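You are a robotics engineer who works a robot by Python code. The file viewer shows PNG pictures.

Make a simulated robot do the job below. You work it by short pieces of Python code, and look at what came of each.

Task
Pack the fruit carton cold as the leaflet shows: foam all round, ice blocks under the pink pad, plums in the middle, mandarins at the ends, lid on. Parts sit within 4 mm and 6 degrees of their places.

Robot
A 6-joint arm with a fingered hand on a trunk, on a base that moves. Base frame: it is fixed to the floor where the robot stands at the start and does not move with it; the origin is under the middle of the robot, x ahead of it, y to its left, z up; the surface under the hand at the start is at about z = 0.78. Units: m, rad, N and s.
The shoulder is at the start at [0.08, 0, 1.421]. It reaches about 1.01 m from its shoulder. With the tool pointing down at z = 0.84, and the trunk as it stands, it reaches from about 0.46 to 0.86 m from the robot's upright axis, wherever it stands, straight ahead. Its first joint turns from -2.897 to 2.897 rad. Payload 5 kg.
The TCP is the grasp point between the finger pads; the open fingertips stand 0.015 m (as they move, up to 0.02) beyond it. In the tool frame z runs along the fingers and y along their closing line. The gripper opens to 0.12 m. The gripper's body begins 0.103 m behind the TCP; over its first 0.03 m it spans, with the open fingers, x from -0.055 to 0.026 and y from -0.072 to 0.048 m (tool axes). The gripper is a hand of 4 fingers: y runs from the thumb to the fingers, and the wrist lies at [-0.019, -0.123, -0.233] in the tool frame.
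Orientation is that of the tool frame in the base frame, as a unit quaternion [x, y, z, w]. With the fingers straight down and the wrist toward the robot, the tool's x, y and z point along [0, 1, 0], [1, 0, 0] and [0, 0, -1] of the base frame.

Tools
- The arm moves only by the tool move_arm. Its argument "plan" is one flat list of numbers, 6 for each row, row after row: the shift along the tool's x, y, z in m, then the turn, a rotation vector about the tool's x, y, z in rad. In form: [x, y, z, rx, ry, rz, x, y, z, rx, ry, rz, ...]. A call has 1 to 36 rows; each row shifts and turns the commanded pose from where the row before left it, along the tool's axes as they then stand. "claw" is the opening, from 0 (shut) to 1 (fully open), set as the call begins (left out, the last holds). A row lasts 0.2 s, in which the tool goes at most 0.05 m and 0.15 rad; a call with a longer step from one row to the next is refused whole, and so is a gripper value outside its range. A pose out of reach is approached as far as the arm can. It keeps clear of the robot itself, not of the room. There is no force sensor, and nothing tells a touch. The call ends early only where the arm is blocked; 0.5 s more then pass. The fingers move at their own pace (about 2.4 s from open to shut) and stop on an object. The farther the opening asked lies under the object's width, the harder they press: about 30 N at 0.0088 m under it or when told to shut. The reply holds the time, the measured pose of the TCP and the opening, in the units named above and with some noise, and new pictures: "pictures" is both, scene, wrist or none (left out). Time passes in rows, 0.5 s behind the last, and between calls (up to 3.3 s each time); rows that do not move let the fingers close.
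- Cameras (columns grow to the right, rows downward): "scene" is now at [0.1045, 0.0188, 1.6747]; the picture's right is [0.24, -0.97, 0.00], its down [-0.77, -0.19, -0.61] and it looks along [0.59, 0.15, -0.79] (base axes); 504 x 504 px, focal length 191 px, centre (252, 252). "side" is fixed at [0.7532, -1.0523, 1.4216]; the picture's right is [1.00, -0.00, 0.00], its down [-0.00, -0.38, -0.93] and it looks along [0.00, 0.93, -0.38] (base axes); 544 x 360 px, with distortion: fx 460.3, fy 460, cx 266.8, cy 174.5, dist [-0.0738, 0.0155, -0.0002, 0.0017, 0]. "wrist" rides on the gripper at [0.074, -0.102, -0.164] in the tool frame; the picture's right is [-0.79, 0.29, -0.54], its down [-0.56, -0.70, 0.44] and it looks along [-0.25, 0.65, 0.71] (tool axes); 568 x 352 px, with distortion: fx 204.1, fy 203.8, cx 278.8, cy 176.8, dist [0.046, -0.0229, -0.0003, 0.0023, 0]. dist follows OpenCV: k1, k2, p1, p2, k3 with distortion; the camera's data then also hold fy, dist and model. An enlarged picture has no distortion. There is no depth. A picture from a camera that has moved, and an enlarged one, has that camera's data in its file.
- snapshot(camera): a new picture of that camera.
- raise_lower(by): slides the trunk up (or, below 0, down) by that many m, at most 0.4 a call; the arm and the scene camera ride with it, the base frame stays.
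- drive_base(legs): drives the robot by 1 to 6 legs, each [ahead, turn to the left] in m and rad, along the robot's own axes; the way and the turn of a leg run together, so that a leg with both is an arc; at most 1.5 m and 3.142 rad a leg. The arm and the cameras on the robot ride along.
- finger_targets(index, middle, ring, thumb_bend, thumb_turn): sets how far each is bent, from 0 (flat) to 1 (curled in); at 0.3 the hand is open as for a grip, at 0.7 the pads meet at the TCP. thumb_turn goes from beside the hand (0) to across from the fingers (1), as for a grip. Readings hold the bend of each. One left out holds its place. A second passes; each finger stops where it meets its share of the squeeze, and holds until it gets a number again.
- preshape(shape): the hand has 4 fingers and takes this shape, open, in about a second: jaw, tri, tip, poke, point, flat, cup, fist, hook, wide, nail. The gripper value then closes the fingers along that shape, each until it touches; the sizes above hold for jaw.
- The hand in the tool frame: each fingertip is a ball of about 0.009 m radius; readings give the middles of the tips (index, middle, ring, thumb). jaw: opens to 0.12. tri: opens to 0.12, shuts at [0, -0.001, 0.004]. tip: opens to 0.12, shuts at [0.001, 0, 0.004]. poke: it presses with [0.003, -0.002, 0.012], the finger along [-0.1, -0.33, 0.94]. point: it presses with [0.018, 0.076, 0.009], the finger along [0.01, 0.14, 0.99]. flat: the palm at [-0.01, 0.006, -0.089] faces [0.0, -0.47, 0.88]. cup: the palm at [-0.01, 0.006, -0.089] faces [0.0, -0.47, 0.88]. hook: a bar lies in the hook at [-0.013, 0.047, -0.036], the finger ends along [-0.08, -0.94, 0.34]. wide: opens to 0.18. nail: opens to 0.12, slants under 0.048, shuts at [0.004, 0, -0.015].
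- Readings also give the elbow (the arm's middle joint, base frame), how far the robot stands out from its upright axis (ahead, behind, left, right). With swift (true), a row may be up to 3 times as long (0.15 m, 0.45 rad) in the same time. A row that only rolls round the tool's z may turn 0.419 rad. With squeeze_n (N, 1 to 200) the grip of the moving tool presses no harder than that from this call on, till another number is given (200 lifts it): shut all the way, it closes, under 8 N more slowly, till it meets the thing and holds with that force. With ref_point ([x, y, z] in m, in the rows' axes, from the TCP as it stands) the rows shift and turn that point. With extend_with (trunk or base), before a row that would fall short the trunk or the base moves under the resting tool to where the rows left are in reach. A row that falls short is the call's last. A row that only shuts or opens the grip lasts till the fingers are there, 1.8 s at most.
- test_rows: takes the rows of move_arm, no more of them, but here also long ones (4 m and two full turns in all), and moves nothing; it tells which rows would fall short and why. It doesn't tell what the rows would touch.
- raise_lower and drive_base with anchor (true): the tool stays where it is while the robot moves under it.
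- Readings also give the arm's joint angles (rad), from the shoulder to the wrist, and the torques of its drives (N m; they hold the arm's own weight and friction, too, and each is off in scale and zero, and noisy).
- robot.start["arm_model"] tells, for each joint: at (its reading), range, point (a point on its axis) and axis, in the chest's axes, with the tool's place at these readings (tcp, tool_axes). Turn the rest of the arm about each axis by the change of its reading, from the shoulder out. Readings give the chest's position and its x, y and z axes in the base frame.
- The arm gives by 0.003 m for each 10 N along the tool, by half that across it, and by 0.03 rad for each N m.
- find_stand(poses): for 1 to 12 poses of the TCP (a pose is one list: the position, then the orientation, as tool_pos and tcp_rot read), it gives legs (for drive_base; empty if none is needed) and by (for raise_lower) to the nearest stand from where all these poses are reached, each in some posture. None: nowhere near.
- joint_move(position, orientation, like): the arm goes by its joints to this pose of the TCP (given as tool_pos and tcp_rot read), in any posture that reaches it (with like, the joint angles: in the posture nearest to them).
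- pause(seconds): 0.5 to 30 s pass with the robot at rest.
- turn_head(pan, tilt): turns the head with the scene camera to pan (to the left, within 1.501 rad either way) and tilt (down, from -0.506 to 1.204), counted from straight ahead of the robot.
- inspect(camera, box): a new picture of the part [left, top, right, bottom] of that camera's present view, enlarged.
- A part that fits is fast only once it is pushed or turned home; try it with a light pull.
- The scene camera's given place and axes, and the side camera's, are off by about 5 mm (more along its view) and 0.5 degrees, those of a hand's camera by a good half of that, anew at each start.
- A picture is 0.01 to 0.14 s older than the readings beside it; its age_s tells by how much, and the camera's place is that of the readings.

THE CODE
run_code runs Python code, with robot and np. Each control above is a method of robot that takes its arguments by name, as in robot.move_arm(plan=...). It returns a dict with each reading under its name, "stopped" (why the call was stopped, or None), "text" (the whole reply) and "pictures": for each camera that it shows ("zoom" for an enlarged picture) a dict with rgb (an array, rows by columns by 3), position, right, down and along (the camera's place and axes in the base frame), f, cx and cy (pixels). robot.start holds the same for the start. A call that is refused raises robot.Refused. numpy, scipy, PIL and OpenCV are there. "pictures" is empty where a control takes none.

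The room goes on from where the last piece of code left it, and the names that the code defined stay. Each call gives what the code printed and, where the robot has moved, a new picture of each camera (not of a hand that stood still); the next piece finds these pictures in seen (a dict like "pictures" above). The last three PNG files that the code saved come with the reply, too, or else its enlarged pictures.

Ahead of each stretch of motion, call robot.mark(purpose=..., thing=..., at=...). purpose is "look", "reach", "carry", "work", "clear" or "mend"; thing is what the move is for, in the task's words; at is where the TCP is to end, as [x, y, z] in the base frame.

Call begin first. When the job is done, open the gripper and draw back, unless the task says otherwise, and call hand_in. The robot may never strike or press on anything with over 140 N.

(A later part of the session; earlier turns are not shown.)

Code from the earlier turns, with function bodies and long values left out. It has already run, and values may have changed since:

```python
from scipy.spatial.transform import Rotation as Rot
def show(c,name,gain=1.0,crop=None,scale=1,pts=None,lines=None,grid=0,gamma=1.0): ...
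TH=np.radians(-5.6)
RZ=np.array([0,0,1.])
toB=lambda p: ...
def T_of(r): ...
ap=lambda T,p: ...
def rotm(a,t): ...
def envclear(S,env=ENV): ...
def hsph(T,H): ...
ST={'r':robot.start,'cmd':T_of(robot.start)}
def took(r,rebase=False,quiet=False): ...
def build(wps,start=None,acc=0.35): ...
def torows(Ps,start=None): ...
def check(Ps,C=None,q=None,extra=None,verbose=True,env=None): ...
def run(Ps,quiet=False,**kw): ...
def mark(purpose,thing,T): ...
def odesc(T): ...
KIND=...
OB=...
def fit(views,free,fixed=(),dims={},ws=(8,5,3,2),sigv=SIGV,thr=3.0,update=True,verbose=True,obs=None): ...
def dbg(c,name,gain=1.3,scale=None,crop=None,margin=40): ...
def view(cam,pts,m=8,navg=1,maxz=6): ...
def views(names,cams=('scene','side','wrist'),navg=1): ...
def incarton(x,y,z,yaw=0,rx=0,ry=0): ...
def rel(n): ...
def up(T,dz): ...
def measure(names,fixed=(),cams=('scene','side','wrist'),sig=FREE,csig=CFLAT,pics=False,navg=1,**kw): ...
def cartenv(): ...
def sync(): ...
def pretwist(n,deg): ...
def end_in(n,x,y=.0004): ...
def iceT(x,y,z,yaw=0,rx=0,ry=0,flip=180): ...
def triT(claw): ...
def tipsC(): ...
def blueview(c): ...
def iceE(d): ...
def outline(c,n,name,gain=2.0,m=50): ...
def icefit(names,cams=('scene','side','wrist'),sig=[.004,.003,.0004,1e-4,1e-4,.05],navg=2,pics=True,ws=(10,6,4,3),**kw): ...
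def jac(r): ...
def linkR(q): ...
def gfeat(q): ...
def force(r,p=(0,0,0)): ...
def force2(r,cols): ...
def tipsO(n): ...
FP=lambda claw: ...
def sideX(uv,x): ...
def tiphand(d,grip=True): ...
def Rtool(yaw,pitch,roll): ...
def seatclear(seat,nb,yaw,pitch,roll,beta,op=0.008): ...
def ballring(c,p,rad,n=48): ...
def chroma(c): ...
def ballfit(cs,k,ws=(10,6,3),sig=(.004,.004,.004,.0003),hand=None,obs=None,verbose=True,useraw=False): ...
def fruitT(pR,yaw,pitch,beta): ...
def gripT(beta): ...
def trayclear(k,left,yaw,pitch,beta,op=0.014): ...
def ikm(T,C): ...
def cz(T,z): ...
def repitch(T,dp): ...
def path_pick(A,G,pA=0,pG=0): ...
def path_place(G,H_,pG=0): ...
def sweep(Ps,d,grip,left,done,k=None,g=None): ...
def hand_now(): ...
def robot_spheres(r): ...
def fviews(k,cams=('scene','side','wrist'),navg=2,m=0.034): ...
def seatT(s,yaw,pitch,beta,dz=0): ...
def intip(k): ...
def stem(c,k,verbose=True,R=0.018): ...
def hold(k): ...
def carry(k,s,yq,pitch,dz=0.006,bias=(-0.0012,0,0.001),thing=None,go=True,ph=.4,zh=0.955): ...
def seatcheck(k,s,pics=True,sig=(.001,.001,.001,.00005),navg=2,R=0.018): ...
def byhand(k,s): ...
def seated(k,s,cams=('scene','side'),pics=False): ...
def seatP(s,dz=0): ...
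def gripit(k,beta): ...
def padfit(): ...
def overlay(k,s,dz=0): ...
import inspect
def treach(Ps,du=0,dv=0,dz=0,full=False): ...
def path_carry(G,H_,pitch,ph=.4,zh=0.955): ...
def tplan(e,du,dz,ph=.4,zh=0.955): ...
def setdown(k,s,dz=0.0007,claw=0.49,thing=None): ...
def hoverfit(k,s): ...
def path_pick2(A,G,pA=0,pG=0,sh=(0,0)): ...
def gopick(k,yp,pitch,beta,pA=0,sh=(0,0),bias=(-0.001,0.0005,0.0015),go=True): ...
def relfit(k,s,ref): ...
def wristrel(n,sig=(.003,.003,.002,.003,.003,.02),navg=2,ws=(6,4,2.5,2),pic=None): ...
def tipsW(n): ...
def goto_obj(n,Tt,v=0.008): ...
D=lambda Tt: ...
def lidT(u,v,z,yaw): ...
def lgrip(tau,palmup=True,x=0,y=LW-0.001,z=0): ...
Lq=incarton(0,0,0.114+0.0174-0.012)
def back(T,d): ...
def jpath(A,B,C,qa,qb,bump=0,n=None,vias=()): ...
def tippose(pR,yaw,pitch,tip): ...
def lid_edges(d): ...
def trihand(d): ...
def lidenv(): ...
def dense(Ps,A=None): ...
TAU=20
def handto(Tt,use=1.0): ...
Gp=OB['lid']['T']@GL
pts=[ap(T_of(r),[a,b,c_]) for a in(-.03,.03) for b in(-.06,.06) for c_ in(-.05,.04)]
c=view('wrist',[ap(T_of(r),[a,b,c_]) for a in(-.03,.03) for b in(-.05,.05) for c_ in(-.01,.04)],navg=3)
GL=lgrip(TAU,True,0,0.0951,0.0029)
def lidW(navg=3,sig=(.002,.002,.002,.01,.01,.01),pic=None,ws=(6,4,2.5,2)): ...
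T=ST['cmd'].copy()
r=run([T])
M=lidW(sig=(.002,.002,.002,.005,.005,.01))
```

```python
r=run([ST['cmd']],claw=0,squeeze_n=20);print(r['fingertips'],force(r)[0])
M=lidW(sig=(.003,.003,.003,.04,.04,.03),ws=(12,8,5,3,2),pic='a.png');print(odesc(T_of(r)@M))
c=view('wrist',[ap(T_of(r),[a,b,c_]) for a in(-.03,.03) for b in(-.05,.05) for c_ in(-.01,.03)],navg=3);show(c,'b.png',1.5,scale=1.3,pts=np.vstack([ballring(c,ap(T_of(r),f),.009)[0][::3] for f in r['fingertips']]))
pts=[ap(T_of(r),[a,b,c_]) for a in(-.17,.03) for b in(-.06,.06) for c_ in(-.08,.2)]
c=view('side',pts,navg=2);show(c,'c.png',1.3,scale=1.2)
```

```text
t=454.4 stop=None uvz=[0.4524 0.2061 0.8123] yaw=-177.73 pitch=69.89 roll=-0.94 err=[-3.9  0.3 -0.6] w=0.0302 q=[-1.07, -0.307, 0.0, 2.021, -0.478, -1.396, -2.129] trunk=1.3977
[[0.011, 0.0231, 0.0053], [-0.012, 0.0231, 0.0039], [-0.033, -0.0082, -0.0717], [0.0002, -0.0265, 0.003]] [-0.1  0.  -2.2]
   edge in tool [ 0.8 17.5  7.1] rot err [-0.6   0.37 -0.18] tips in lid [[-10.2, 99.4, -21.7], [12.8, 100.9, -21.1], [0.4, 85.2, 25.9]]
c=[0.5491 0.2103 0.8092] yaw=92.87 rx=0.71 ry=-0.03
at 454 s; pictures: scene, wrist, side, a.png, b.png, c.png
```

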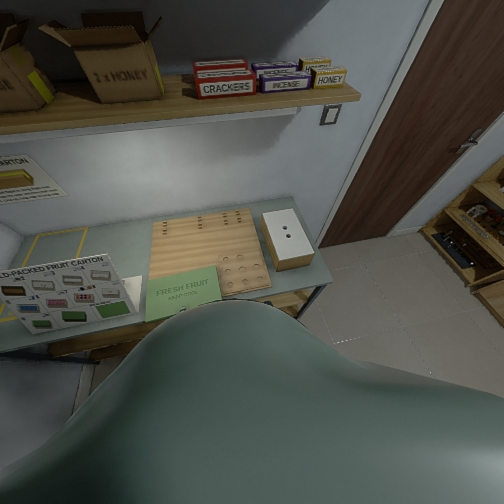

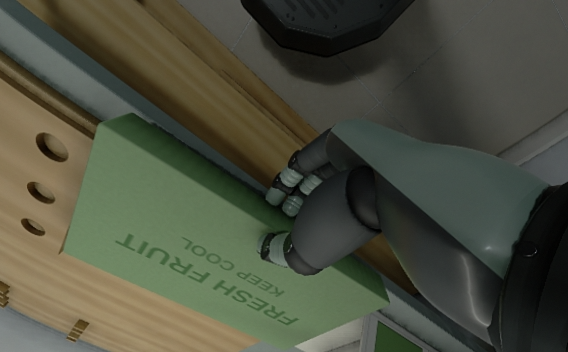

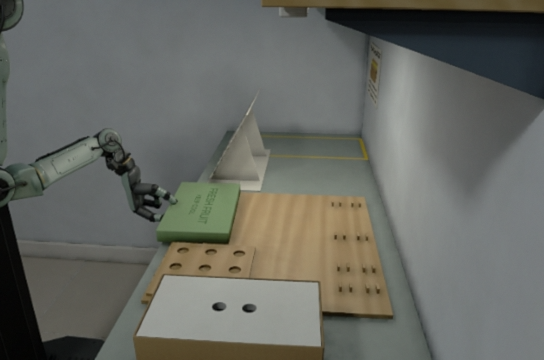

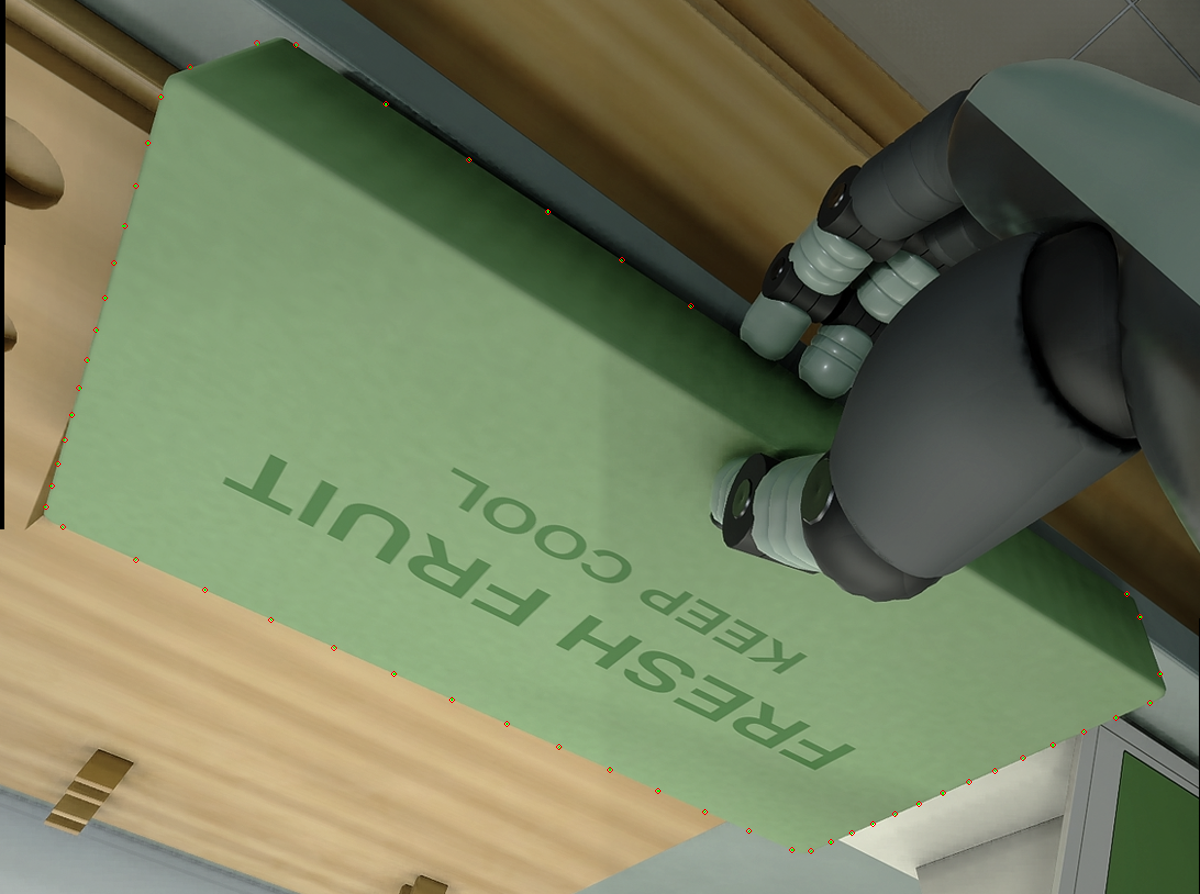

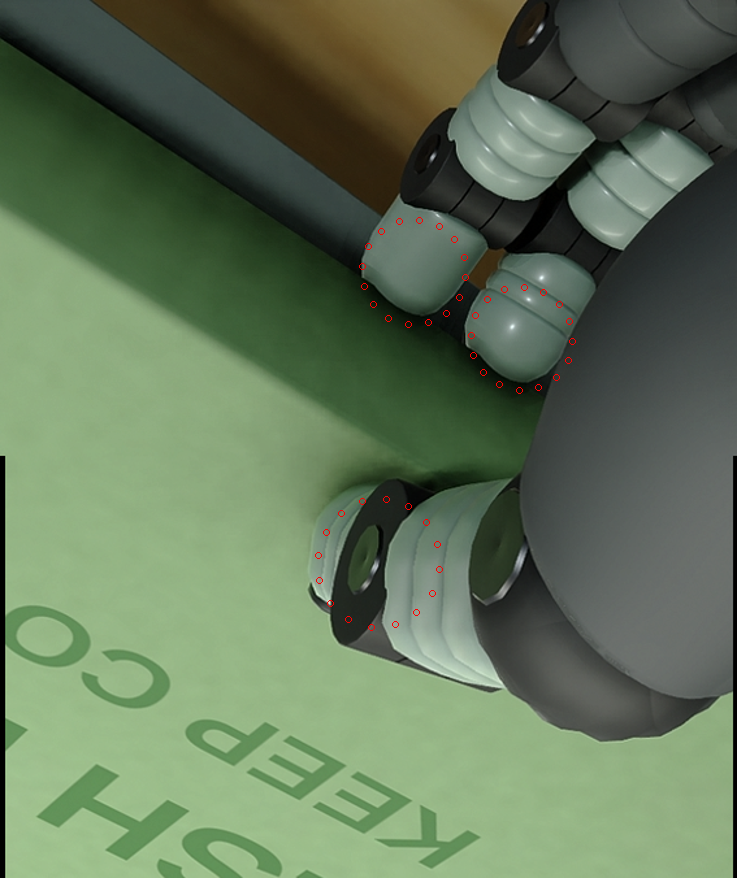

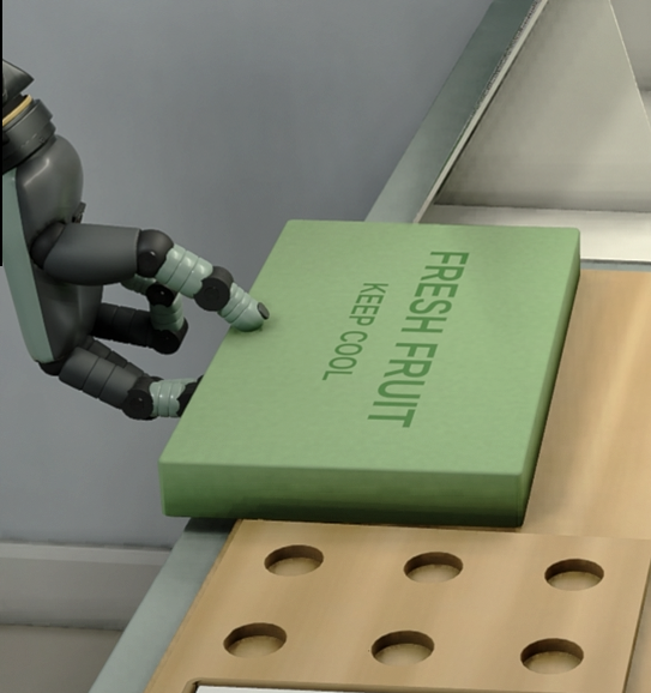

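```python
Mg=M.copy();mark('carry','lid',Lq@GL)
r=run(build([(up(ST['cmd'],0.02),0,0.008)]));OB['lid']['T']=T_of(r)@Mg;print(r['fingertips'],force(r)[0])
M=lidW(sig=(.003,.003,.006,.06,.06,.03),ws=(25,16,10,6,3,2),pic='a.png');print(odesc(T_of(r)@M))
c=view('wrist',[ap(T_of(r),[a,b,c_]) for a in(-.03,.03) for b in(-.05,.05) for c_ in(-.01,.03)],navg=3);show(c,'b.png',1.5,scale=1.3,pts=np.vstack([ballring(c,ap(T_of(r),f),.009)[0][::3] for f in r['fingertips']]))
pts=[ap(T_of(r),[a,b,c_]) for a in(-.17,.03) for b in(-.06,.06) for c_ in(-.08,.2)]
c=view('side',pts,navg=2);show(c,'c.png',1.3,scale=1.2)
```

```text
t=455.5 stop=None uvz=[0.452  0.2061 0.8308] yaw=-177.83 pitch=69.59 roll=-1.10 err=[-4.3  0.3 -2.1] w=0.0292 q=[-1.068, -0.305, 0.0, 2.077, -0.471, -1.45, -2.157] trunk=1.3977
[[0.011, 0.0231, 0.0053], [-0.012, 0.0231, 0.0039], [-0.0335, -0.0062, -0.0776], [0.0002, -0.0265, 0.003]] [-0.7  0.1 -3.1]
   edge in tool [ 0.1 14.3  6.6] rot err [-1.99  0.44  0.02] tips in lid [[-10.9, 99.7, -25.0], [12.1, 101.2, -24.5], [-0.1, 86.7, 22.9]]
c=[0.5496 0.2108 0.8281] yaw=92.79 rx=2.39 ry=-0.25
at 455 s; pictures: scene, wrist, side, a.png, b.png, c.png
```

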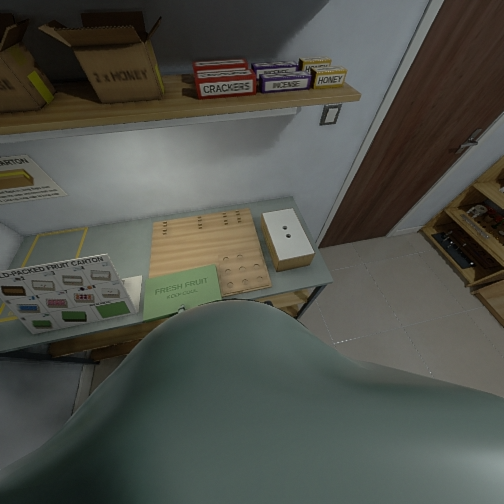

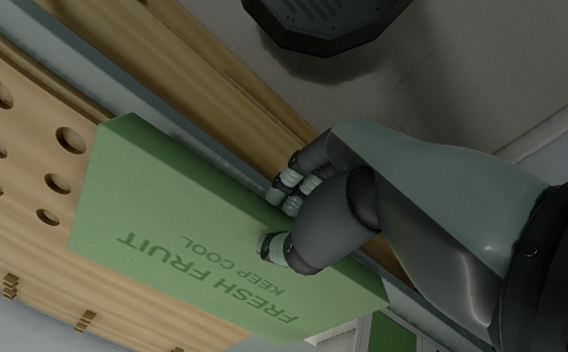

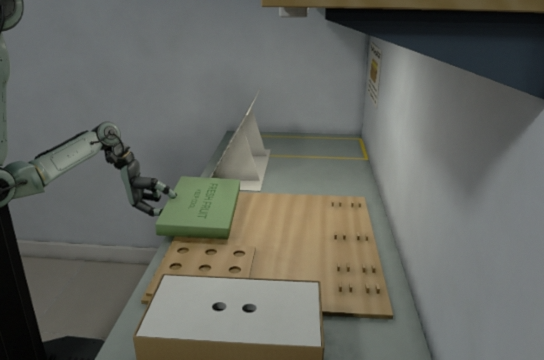

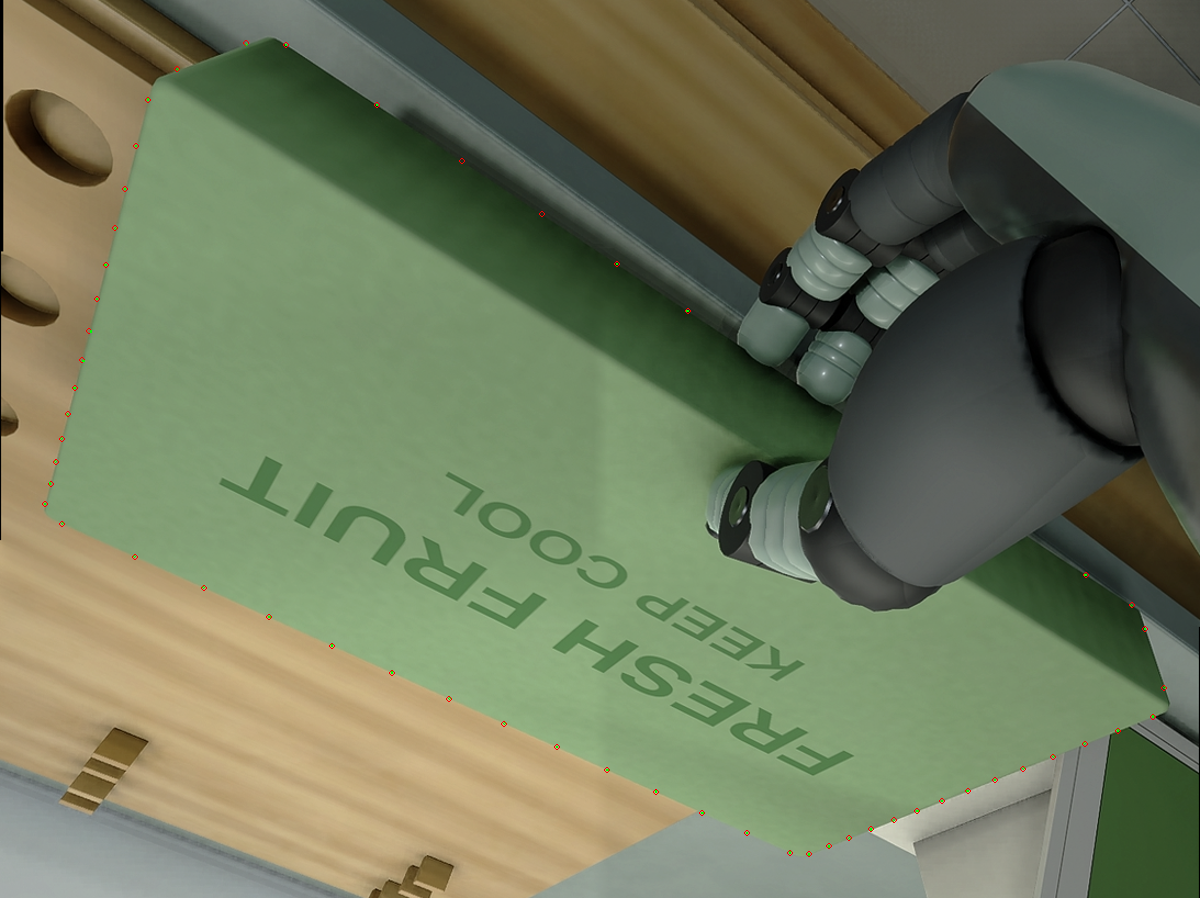

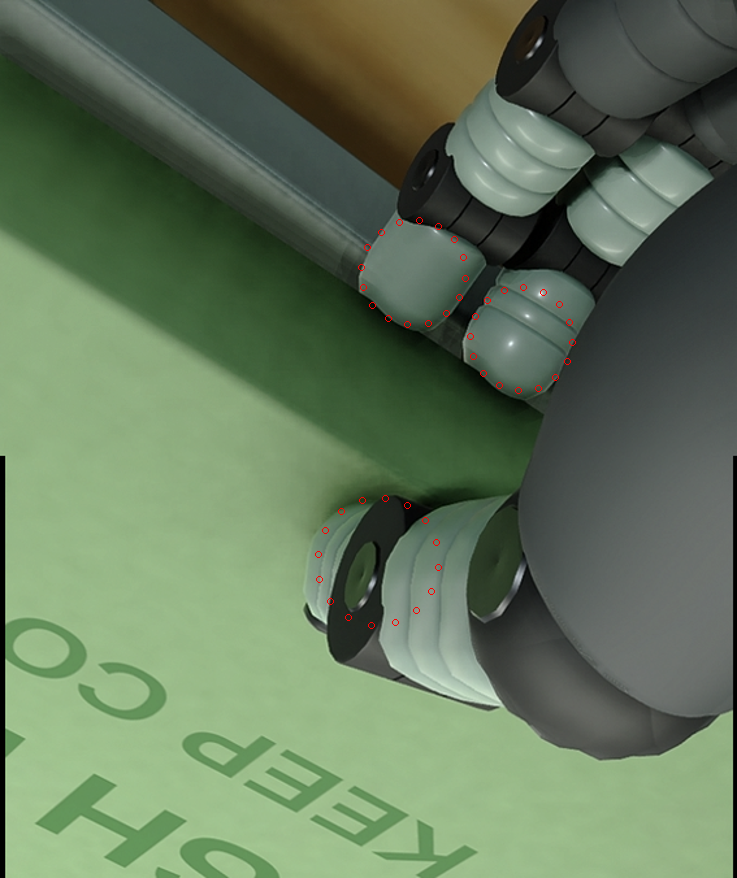

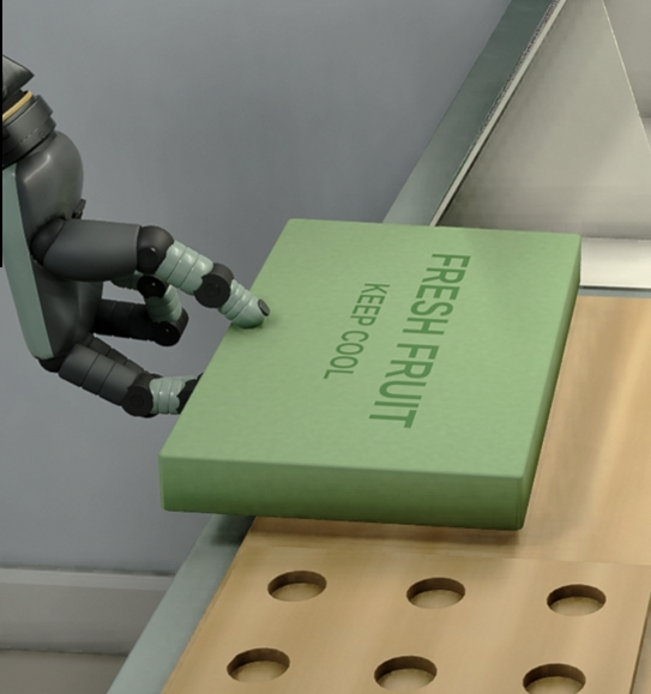

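```python
Mg=M.copy();r=robot.pause(seconds=3);took(r);OB['lid']['T']=T_of(r)@Mg;print(r['fingertips'],force(r)[0])
M=lidW(sig=(.003,.003,.003,.03,.03,.03),ws=(10,6,3,2));print(odesc(T_of(r)@M))
c=view('wrist',[ap(T_of(r),[a,b,c_]) for a in(-.03,.03) for b in(-.05,.05) for c_ in(-.01,.03)],navg=3);show(c,'b.png',1.5,scale=1.3,pts=np.vstack([ballring(c,ap(T_of(r),f),.009)[0][::3] for f in r['fingertips']]))
```

```text
t=458.5 stop=None uvz=[0.452  0.2062 0.8308] yaw=-177.90 pitch=69.71 roll=-1.06 err=[-4.3  0.4 -2.1] w=0.0292 q=[-1.068, -0.305, 0.0, 2.077, -0.473, -1.449, -2.157] trunk=1.3977
[[0.011, 0.0231, 0.0053], [-0.0113, 0.0233, 0.0041], [-0.0326, -0.0047, -0.0786], [0.0002, -0.0265, 0.003]] [-1.5  0.3 -1.6]
   edge in tool [ 0.4 14.7  6.7] rot err [-1.32  0.74 -0.8 ] tips in lid [[-10.5, 99.8, -24.7], [11.8, 101.2, -24.1], [-0.5, 86.2, 23.2]]
c=[0.5494 0.2107 0.829 ] yaw=92.67 rx=1.60 ry=0.65
at 458 s; pictures: scene, wrist, side, b.png
```

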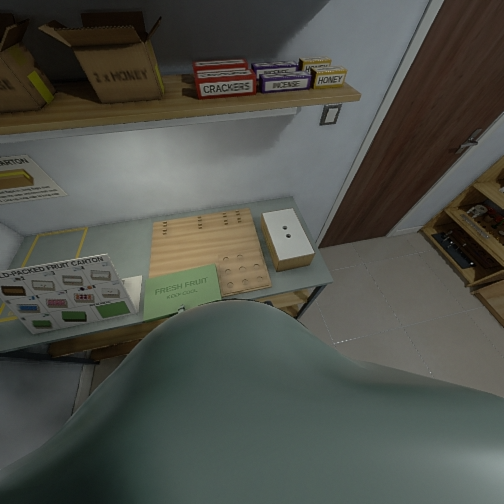

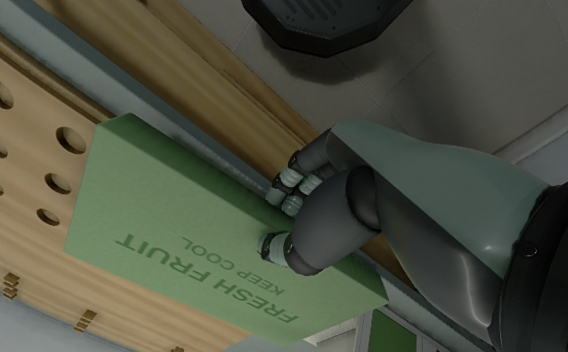

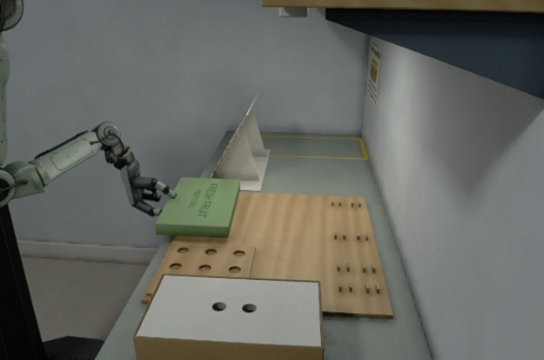

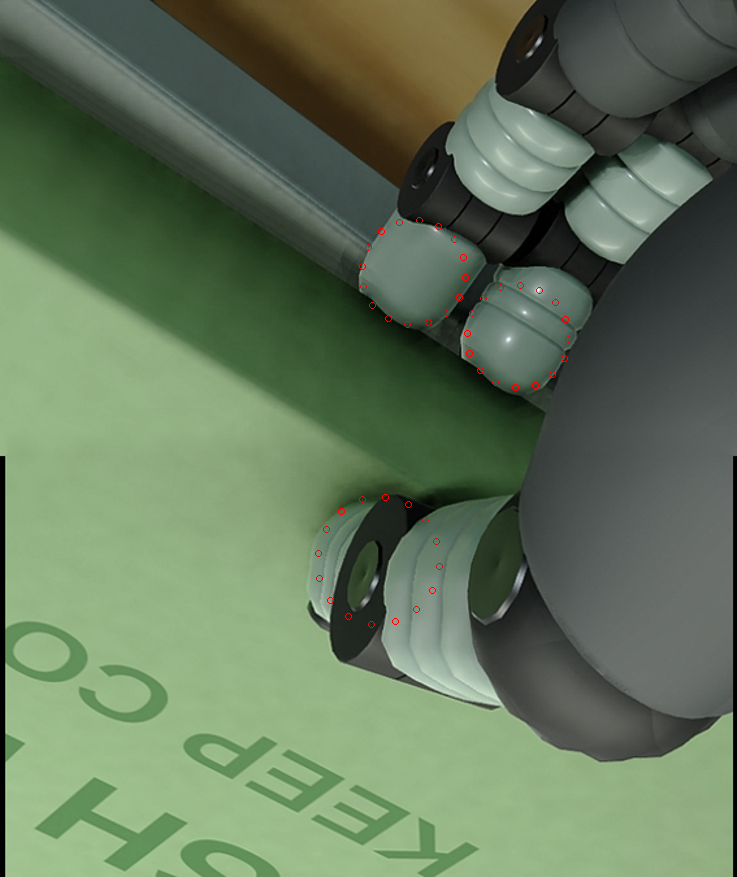

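```python
Mg=M.copy();OB['lid']['T']=T_of(r)@Mg;Gi=np.linalg.inv(Mg)
def H(Lt,b=(0,0,0)):
    T=Lt@Gi;T[:3,3]-=toB(b);return T
Lh=incarton(0,0.003,0.114+0.017+0.021)
Ps=build([(H(lidT(0.575,0.17,0.875,84)),0.04,0.028),(H(lidT(0.665,-0.03,0.945,42)),0.10,0.034),(H(up(Lh,0.014),(-.003,0,.001)),0.012,0.034),(H(Lh,(-.003,0,.001)),0,0.012)],acc=0.25)
ls=np.array([np.r_[ap(Mg,[a,b,0]),.017] for a in np.linspace(-.150,.150,16) for b in np.linspace(-.085,.085,9)])
E=lidenv();E.pop('lid');qs=check(dense(Ps),extra=np.r_[trihand(0.05),ls],env=E);tx=robot.test_rows(plan=torows(Ps))['text'].split('\n')[0];print(tx)
cl=[min(v for k_,v in envclear(hsph(T,np.r_[trihand(0.05),ls]),E).items() if k_.startswith('cw')) for T in Ps];print(np.round(cl,3))
if 'every row' in tx and min(cl)>0.004:
    r=run(Ps);OB['lid']['T']=T_of(r)@Mg;print(r['fingertips'])
    cs=measure(['lid'],sig=[.004,.004,.004,.03,.03,.03],navg=2,pics=True,ws=(14,8,5,3,2));M=lidW()
```

```text
rows=42 ikerr=0.0000 elbow=[1.24,2.16] wrist=-1.86 j7=[-2.16,-1.77] sh=-0.30 {'leaflet': 0.046, 'table': 0.023, 'cw0': 0.02, 'cw1': 0.02, 'cw2': 0.02, 'cw3': 0.006, 'board': 0.023, 'tray': 0.024}
every row is in reach
[0.27  0.253 0.225 0.194 0.162 0.132 0.105 0.082 0.06  0.042 0.032 0.033 0.034 0.034 0.034 0.034 0.034 0.034 0.025 0.012 0.006]
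t=463.1 stop=None uvz=[ 0.7307 -0.2204  0.931 ] yaw=87.26 pitch=71.41 roll=-4.73 err=[-0.7  0.5  1.5] w=0.0289 q=[0.042, 0.564, 0.0, 1.262, -0.602, -1.712, -1.77] trunk=1.3977
[[0.011, 0.0231, 0.0053], [-0.011, 0.0226, 0.0042], [-0.0326, -0.0047, -0.0786], [0.0002, -0.0265, 0.003]]
  views: [('S', 113, 124, 0.22), ('D', 91, 126, 0.19), ('W', 81, 85, 0.15)]
   lid c=[ 0.7318 -0.3187  0.9317] yaw=0.68 rx=-0.42 ry=-1.00 sd [0.1 0.3 0.2] [0.06 0.05 0.05] 
   carton c=[ 0.7314 -0.3218  0.78  ] yaw=1.14 rx=-0.00 ry=0.00 sd [0.1 0.3 0.2] [0.   0.   0.07] 
   rel lid xyz(mm)=[  0.5   3.1 151.7] yaw=-0.46 rx=-0.42 ry=-1.00
   edge in tool [-0.6 14.6  7.1] rot err [-1.08  1.05  0.  ] tips in lid [[-11.6, 100.2, -24.5], [10.4, 101.4, -23.5], [-0.9, 86.4, 23.2]]
at 463 s; pictures: scene, wrist, side, a.png, b.png, c.png
```

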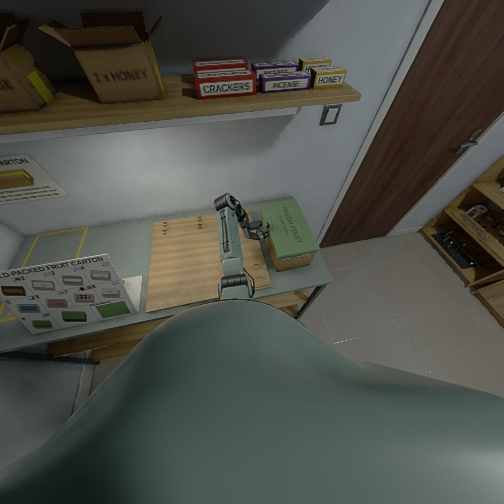

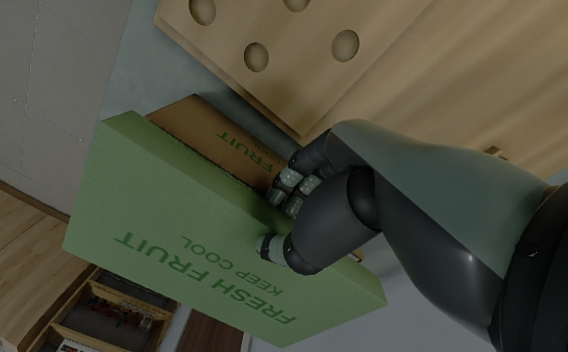

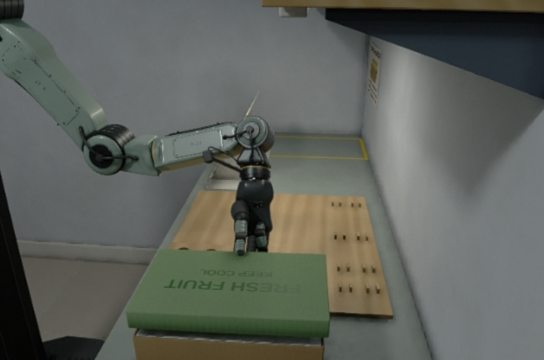

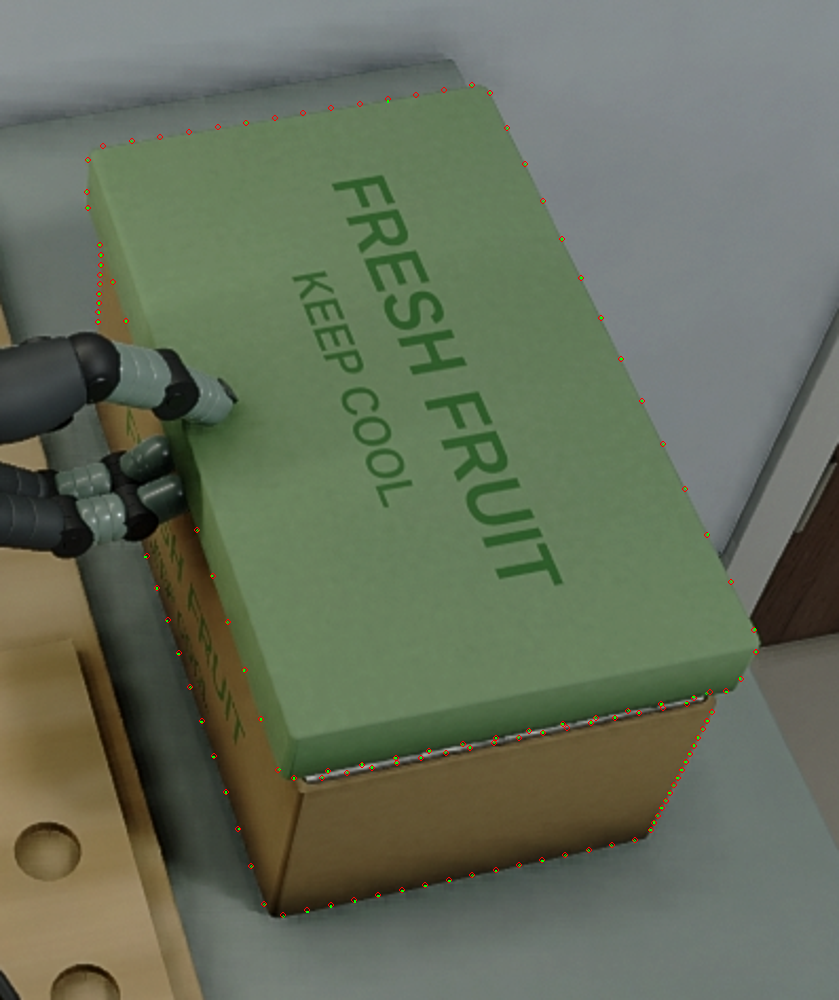

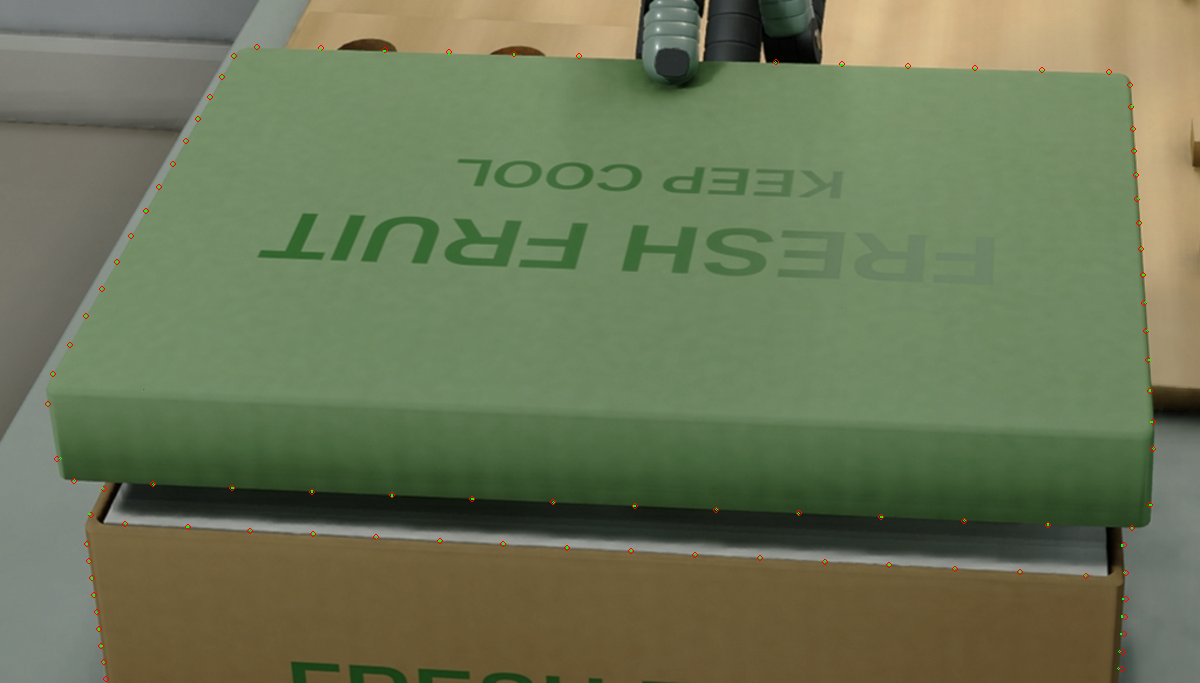

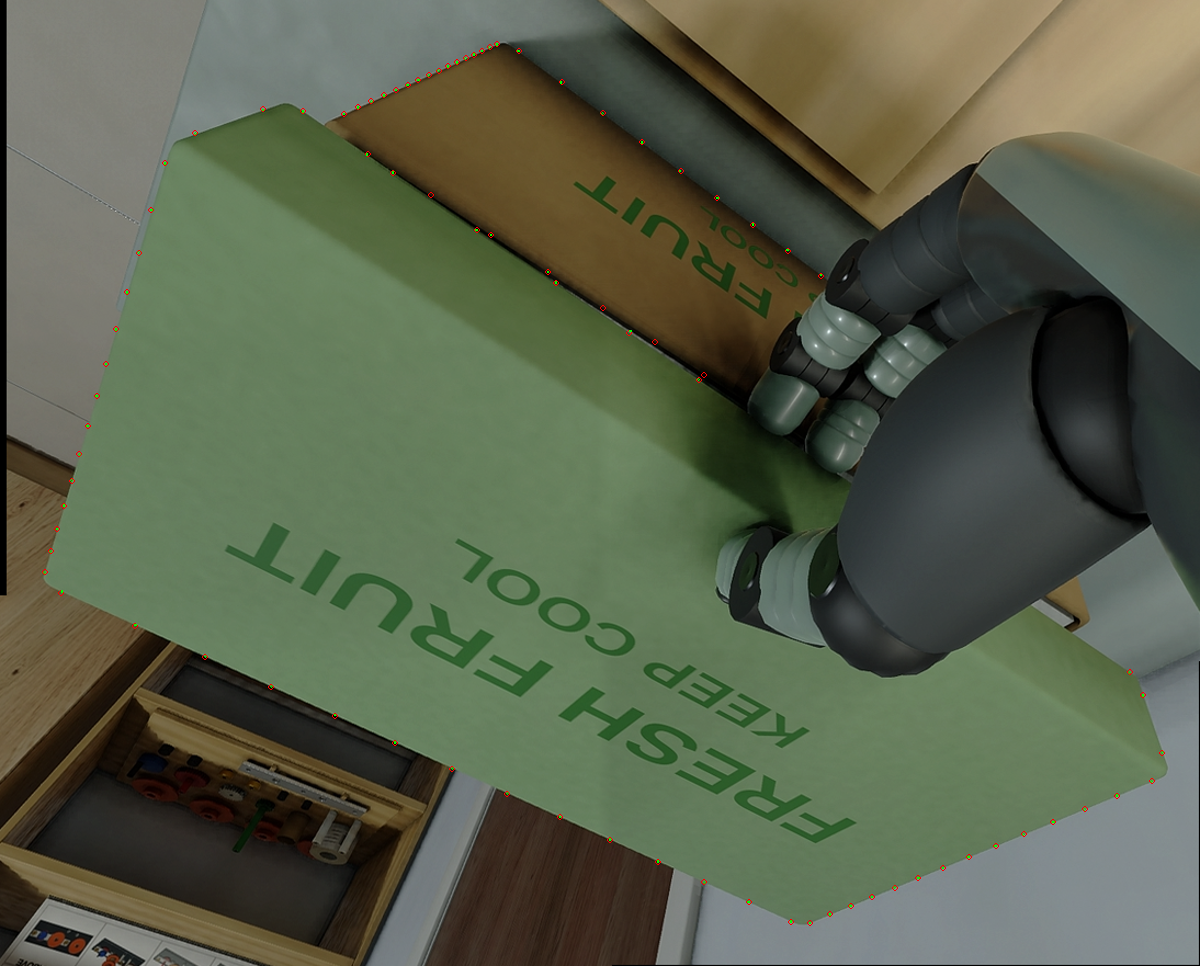

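```python
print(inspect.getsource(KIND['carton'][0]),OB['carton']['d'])
Ec=KIND['carton'][0](OB['carton']['d']);print(Ec.shape,np.unique(Ec[:,12]))
dC=OB['carton']['d']
def cout(d):
    E=KIND['carton'][0](d);out=(E[:,6:8]*E[:,:2]).sum(1)+(E[:,9:11]*E[:,:2]).sum(1);return E[out>0]
KIND['cartonout']=(cout,KIND['carton'][1]);print(cout(dC).shape)
TC=np.eye(4);TC[:3,:3]=rotm(RZ,TH+np.radians(1.27));TC[:3,3]=toB([0.7306,-0.3213,0.7794])
Lkeep=OB['lid']['T'].copy();OB['carton']['T']=TC.copy();OB['carton']['k']='cartonout';sync();cartenv();OB['foam2']['T']=incarton(0.0002,-0.0006,0.1053);OB['lid']['T']=Lkeep
def lidfit(sig=(.003,.003,.003,.02,.02,.02),ws=(8,5,3,2),pics='',csig=(.0005,.0005,.0001,1e-5,1e-5,.002),navg=2):
    vs=views(['lid','carton'],navg=navg)
    cs=fit(vs,{'lid':list(sig),'carton':list(csig)},ws=ws);print('   rel',rel('lid'))
    Ci=np.linalg.inv(OB['carton']['T'])@OB['lid']['T']
    P=np.array([ap(Ci,[a*.157,b*.0919,-.017]) for a,b in((-1,1),(1,1),(-1,-1),(1,-1))])
    print('   corners (-+,++,--,+-) gap x,y / height over rim',np.c_[np.abs(P[:,0])-.156,np.abs(P[:,1])-.09075,P[:,2]-.114].__mul__(1000).round(1).tolist())
    for c,n_ in zip(cs,'abc'):
        if n_ in pics:dbg(c,n_+'.png',1.3)
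    return cs
cs=lidfit(pics='ab')
```

```text
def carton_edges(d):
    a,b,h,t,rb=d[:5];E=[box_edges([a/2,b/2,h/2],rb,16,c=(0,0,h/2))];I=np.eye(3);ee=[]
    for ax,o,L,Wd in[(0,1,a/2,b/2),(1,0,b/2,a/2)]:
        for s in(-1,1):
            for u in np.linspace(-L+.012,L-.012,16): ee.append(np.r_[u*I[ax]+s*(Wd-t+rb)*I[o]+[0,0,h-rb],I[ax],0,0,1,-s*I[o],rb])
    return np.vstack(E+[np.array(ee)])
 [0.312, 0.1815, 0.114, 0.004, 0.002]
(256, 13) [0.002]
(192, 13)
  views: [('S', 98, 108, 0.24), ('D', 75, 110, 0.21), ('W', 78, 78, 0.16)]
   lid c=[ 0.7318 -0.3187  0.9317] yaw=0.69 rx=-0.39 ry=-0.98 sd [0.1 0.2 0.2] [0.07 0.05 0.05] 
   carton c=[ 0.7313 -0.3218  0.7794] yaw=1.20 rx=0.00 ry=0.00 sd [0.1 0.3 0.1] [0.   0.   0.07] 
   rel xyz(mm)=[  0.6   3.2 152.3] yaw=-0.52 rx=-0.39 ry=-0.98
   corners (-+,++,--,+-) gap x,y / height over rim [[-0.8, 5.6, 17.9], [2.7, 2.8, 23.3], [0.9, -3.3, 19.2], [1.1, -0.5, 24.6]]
at 463 s; pictures: a.png, b.png
```

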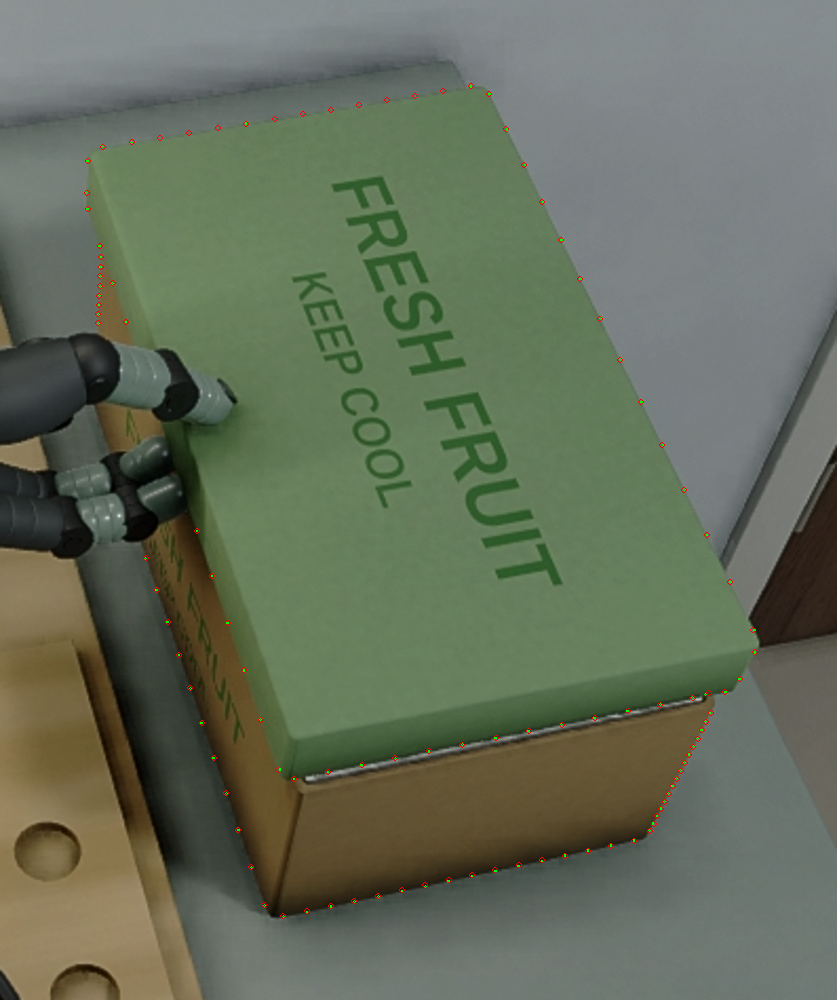

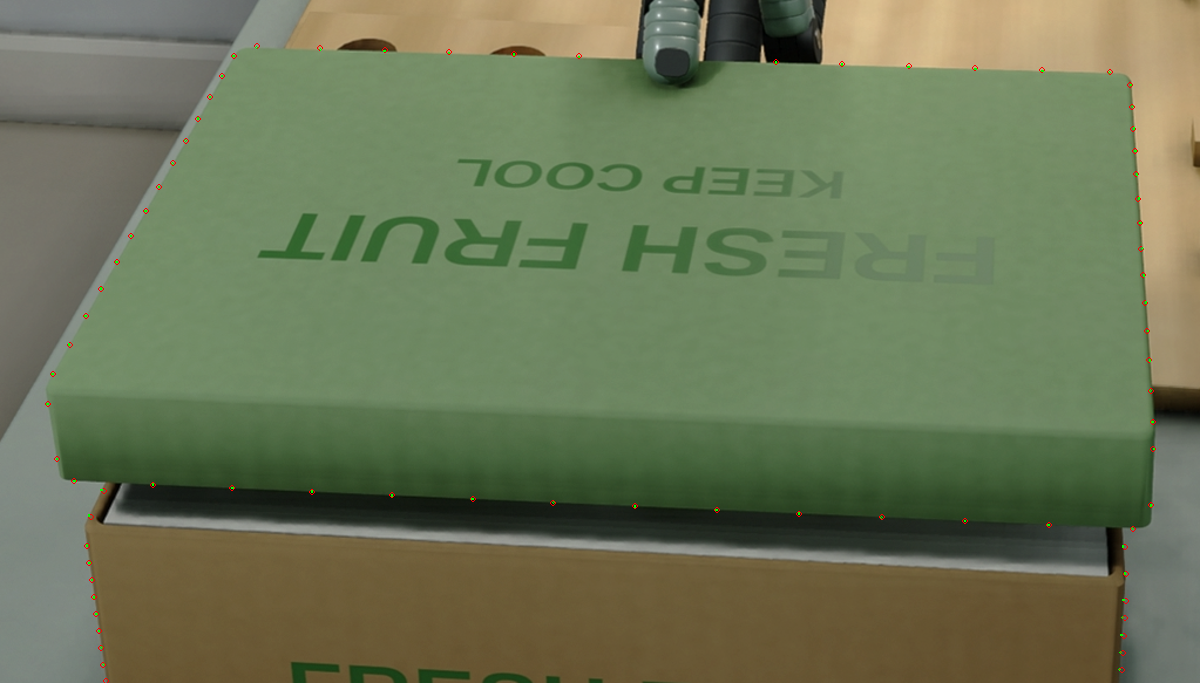

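```python
r=goto_obj('lid',incarton(-0.0015,0.0028,0.139,0,-1.3,-1.0),v=0.006);print(force(r)[0],r['fingertips'])
cs=lidfit(pics='abc')
```

```text
t=463.9 stop=None uvz=[ 0.7256 -0.2217  0.9158] yaw=88.73 pitch=72.43 roll=-3.76 err=[-2.8 -0.3  1.1] w=0.0289 q=[0.037, 0.545, 0.0, 1.241, -0.618, -1.679, -1.754] trunk=1.3977
[-0.7 -0.1 -4.4] [[0.011, 0.0231, 0.0053], [-0.011, 0.0226, 0.0042], [-0.0326, -0.0047, -0.0786], [0.0002, -0.0265, 0.003]]
  views: [('S', 107, 108, 0.19), ('D', 72, 108, 0.23), ('W', 77, 78, 0.15)]
   lid c=[ 0.7282 -0.3191  0.9181] yaw=0.99 rx=-1.45 ry=-0.70 sd [0.1 0.2 0.2] [0.07 0.05 0.05] 
   carton c=[ 0.7315 -0.3222  0.7794] yaw=1.16 rx=0.00 ry=0.00 sd [0.1 0.3 0.1] [0.   0.   0.07] 
   rel xyz(mm)=[ -3.2   3.1 138.7] yaw=-0.17 rx=-1.45 ry=-0.70
   corners (-+,++,--,+-) gap x,y / height over rim [[3.7, 4.2, 3.5], [-1.7, 3.4, 7.3], [4.3, -2.0, 8.2], [-2.3, -1.2, 12.0]]
at 464 s; pictures: scene, wrist, side, a.png, b.png, c.png
```

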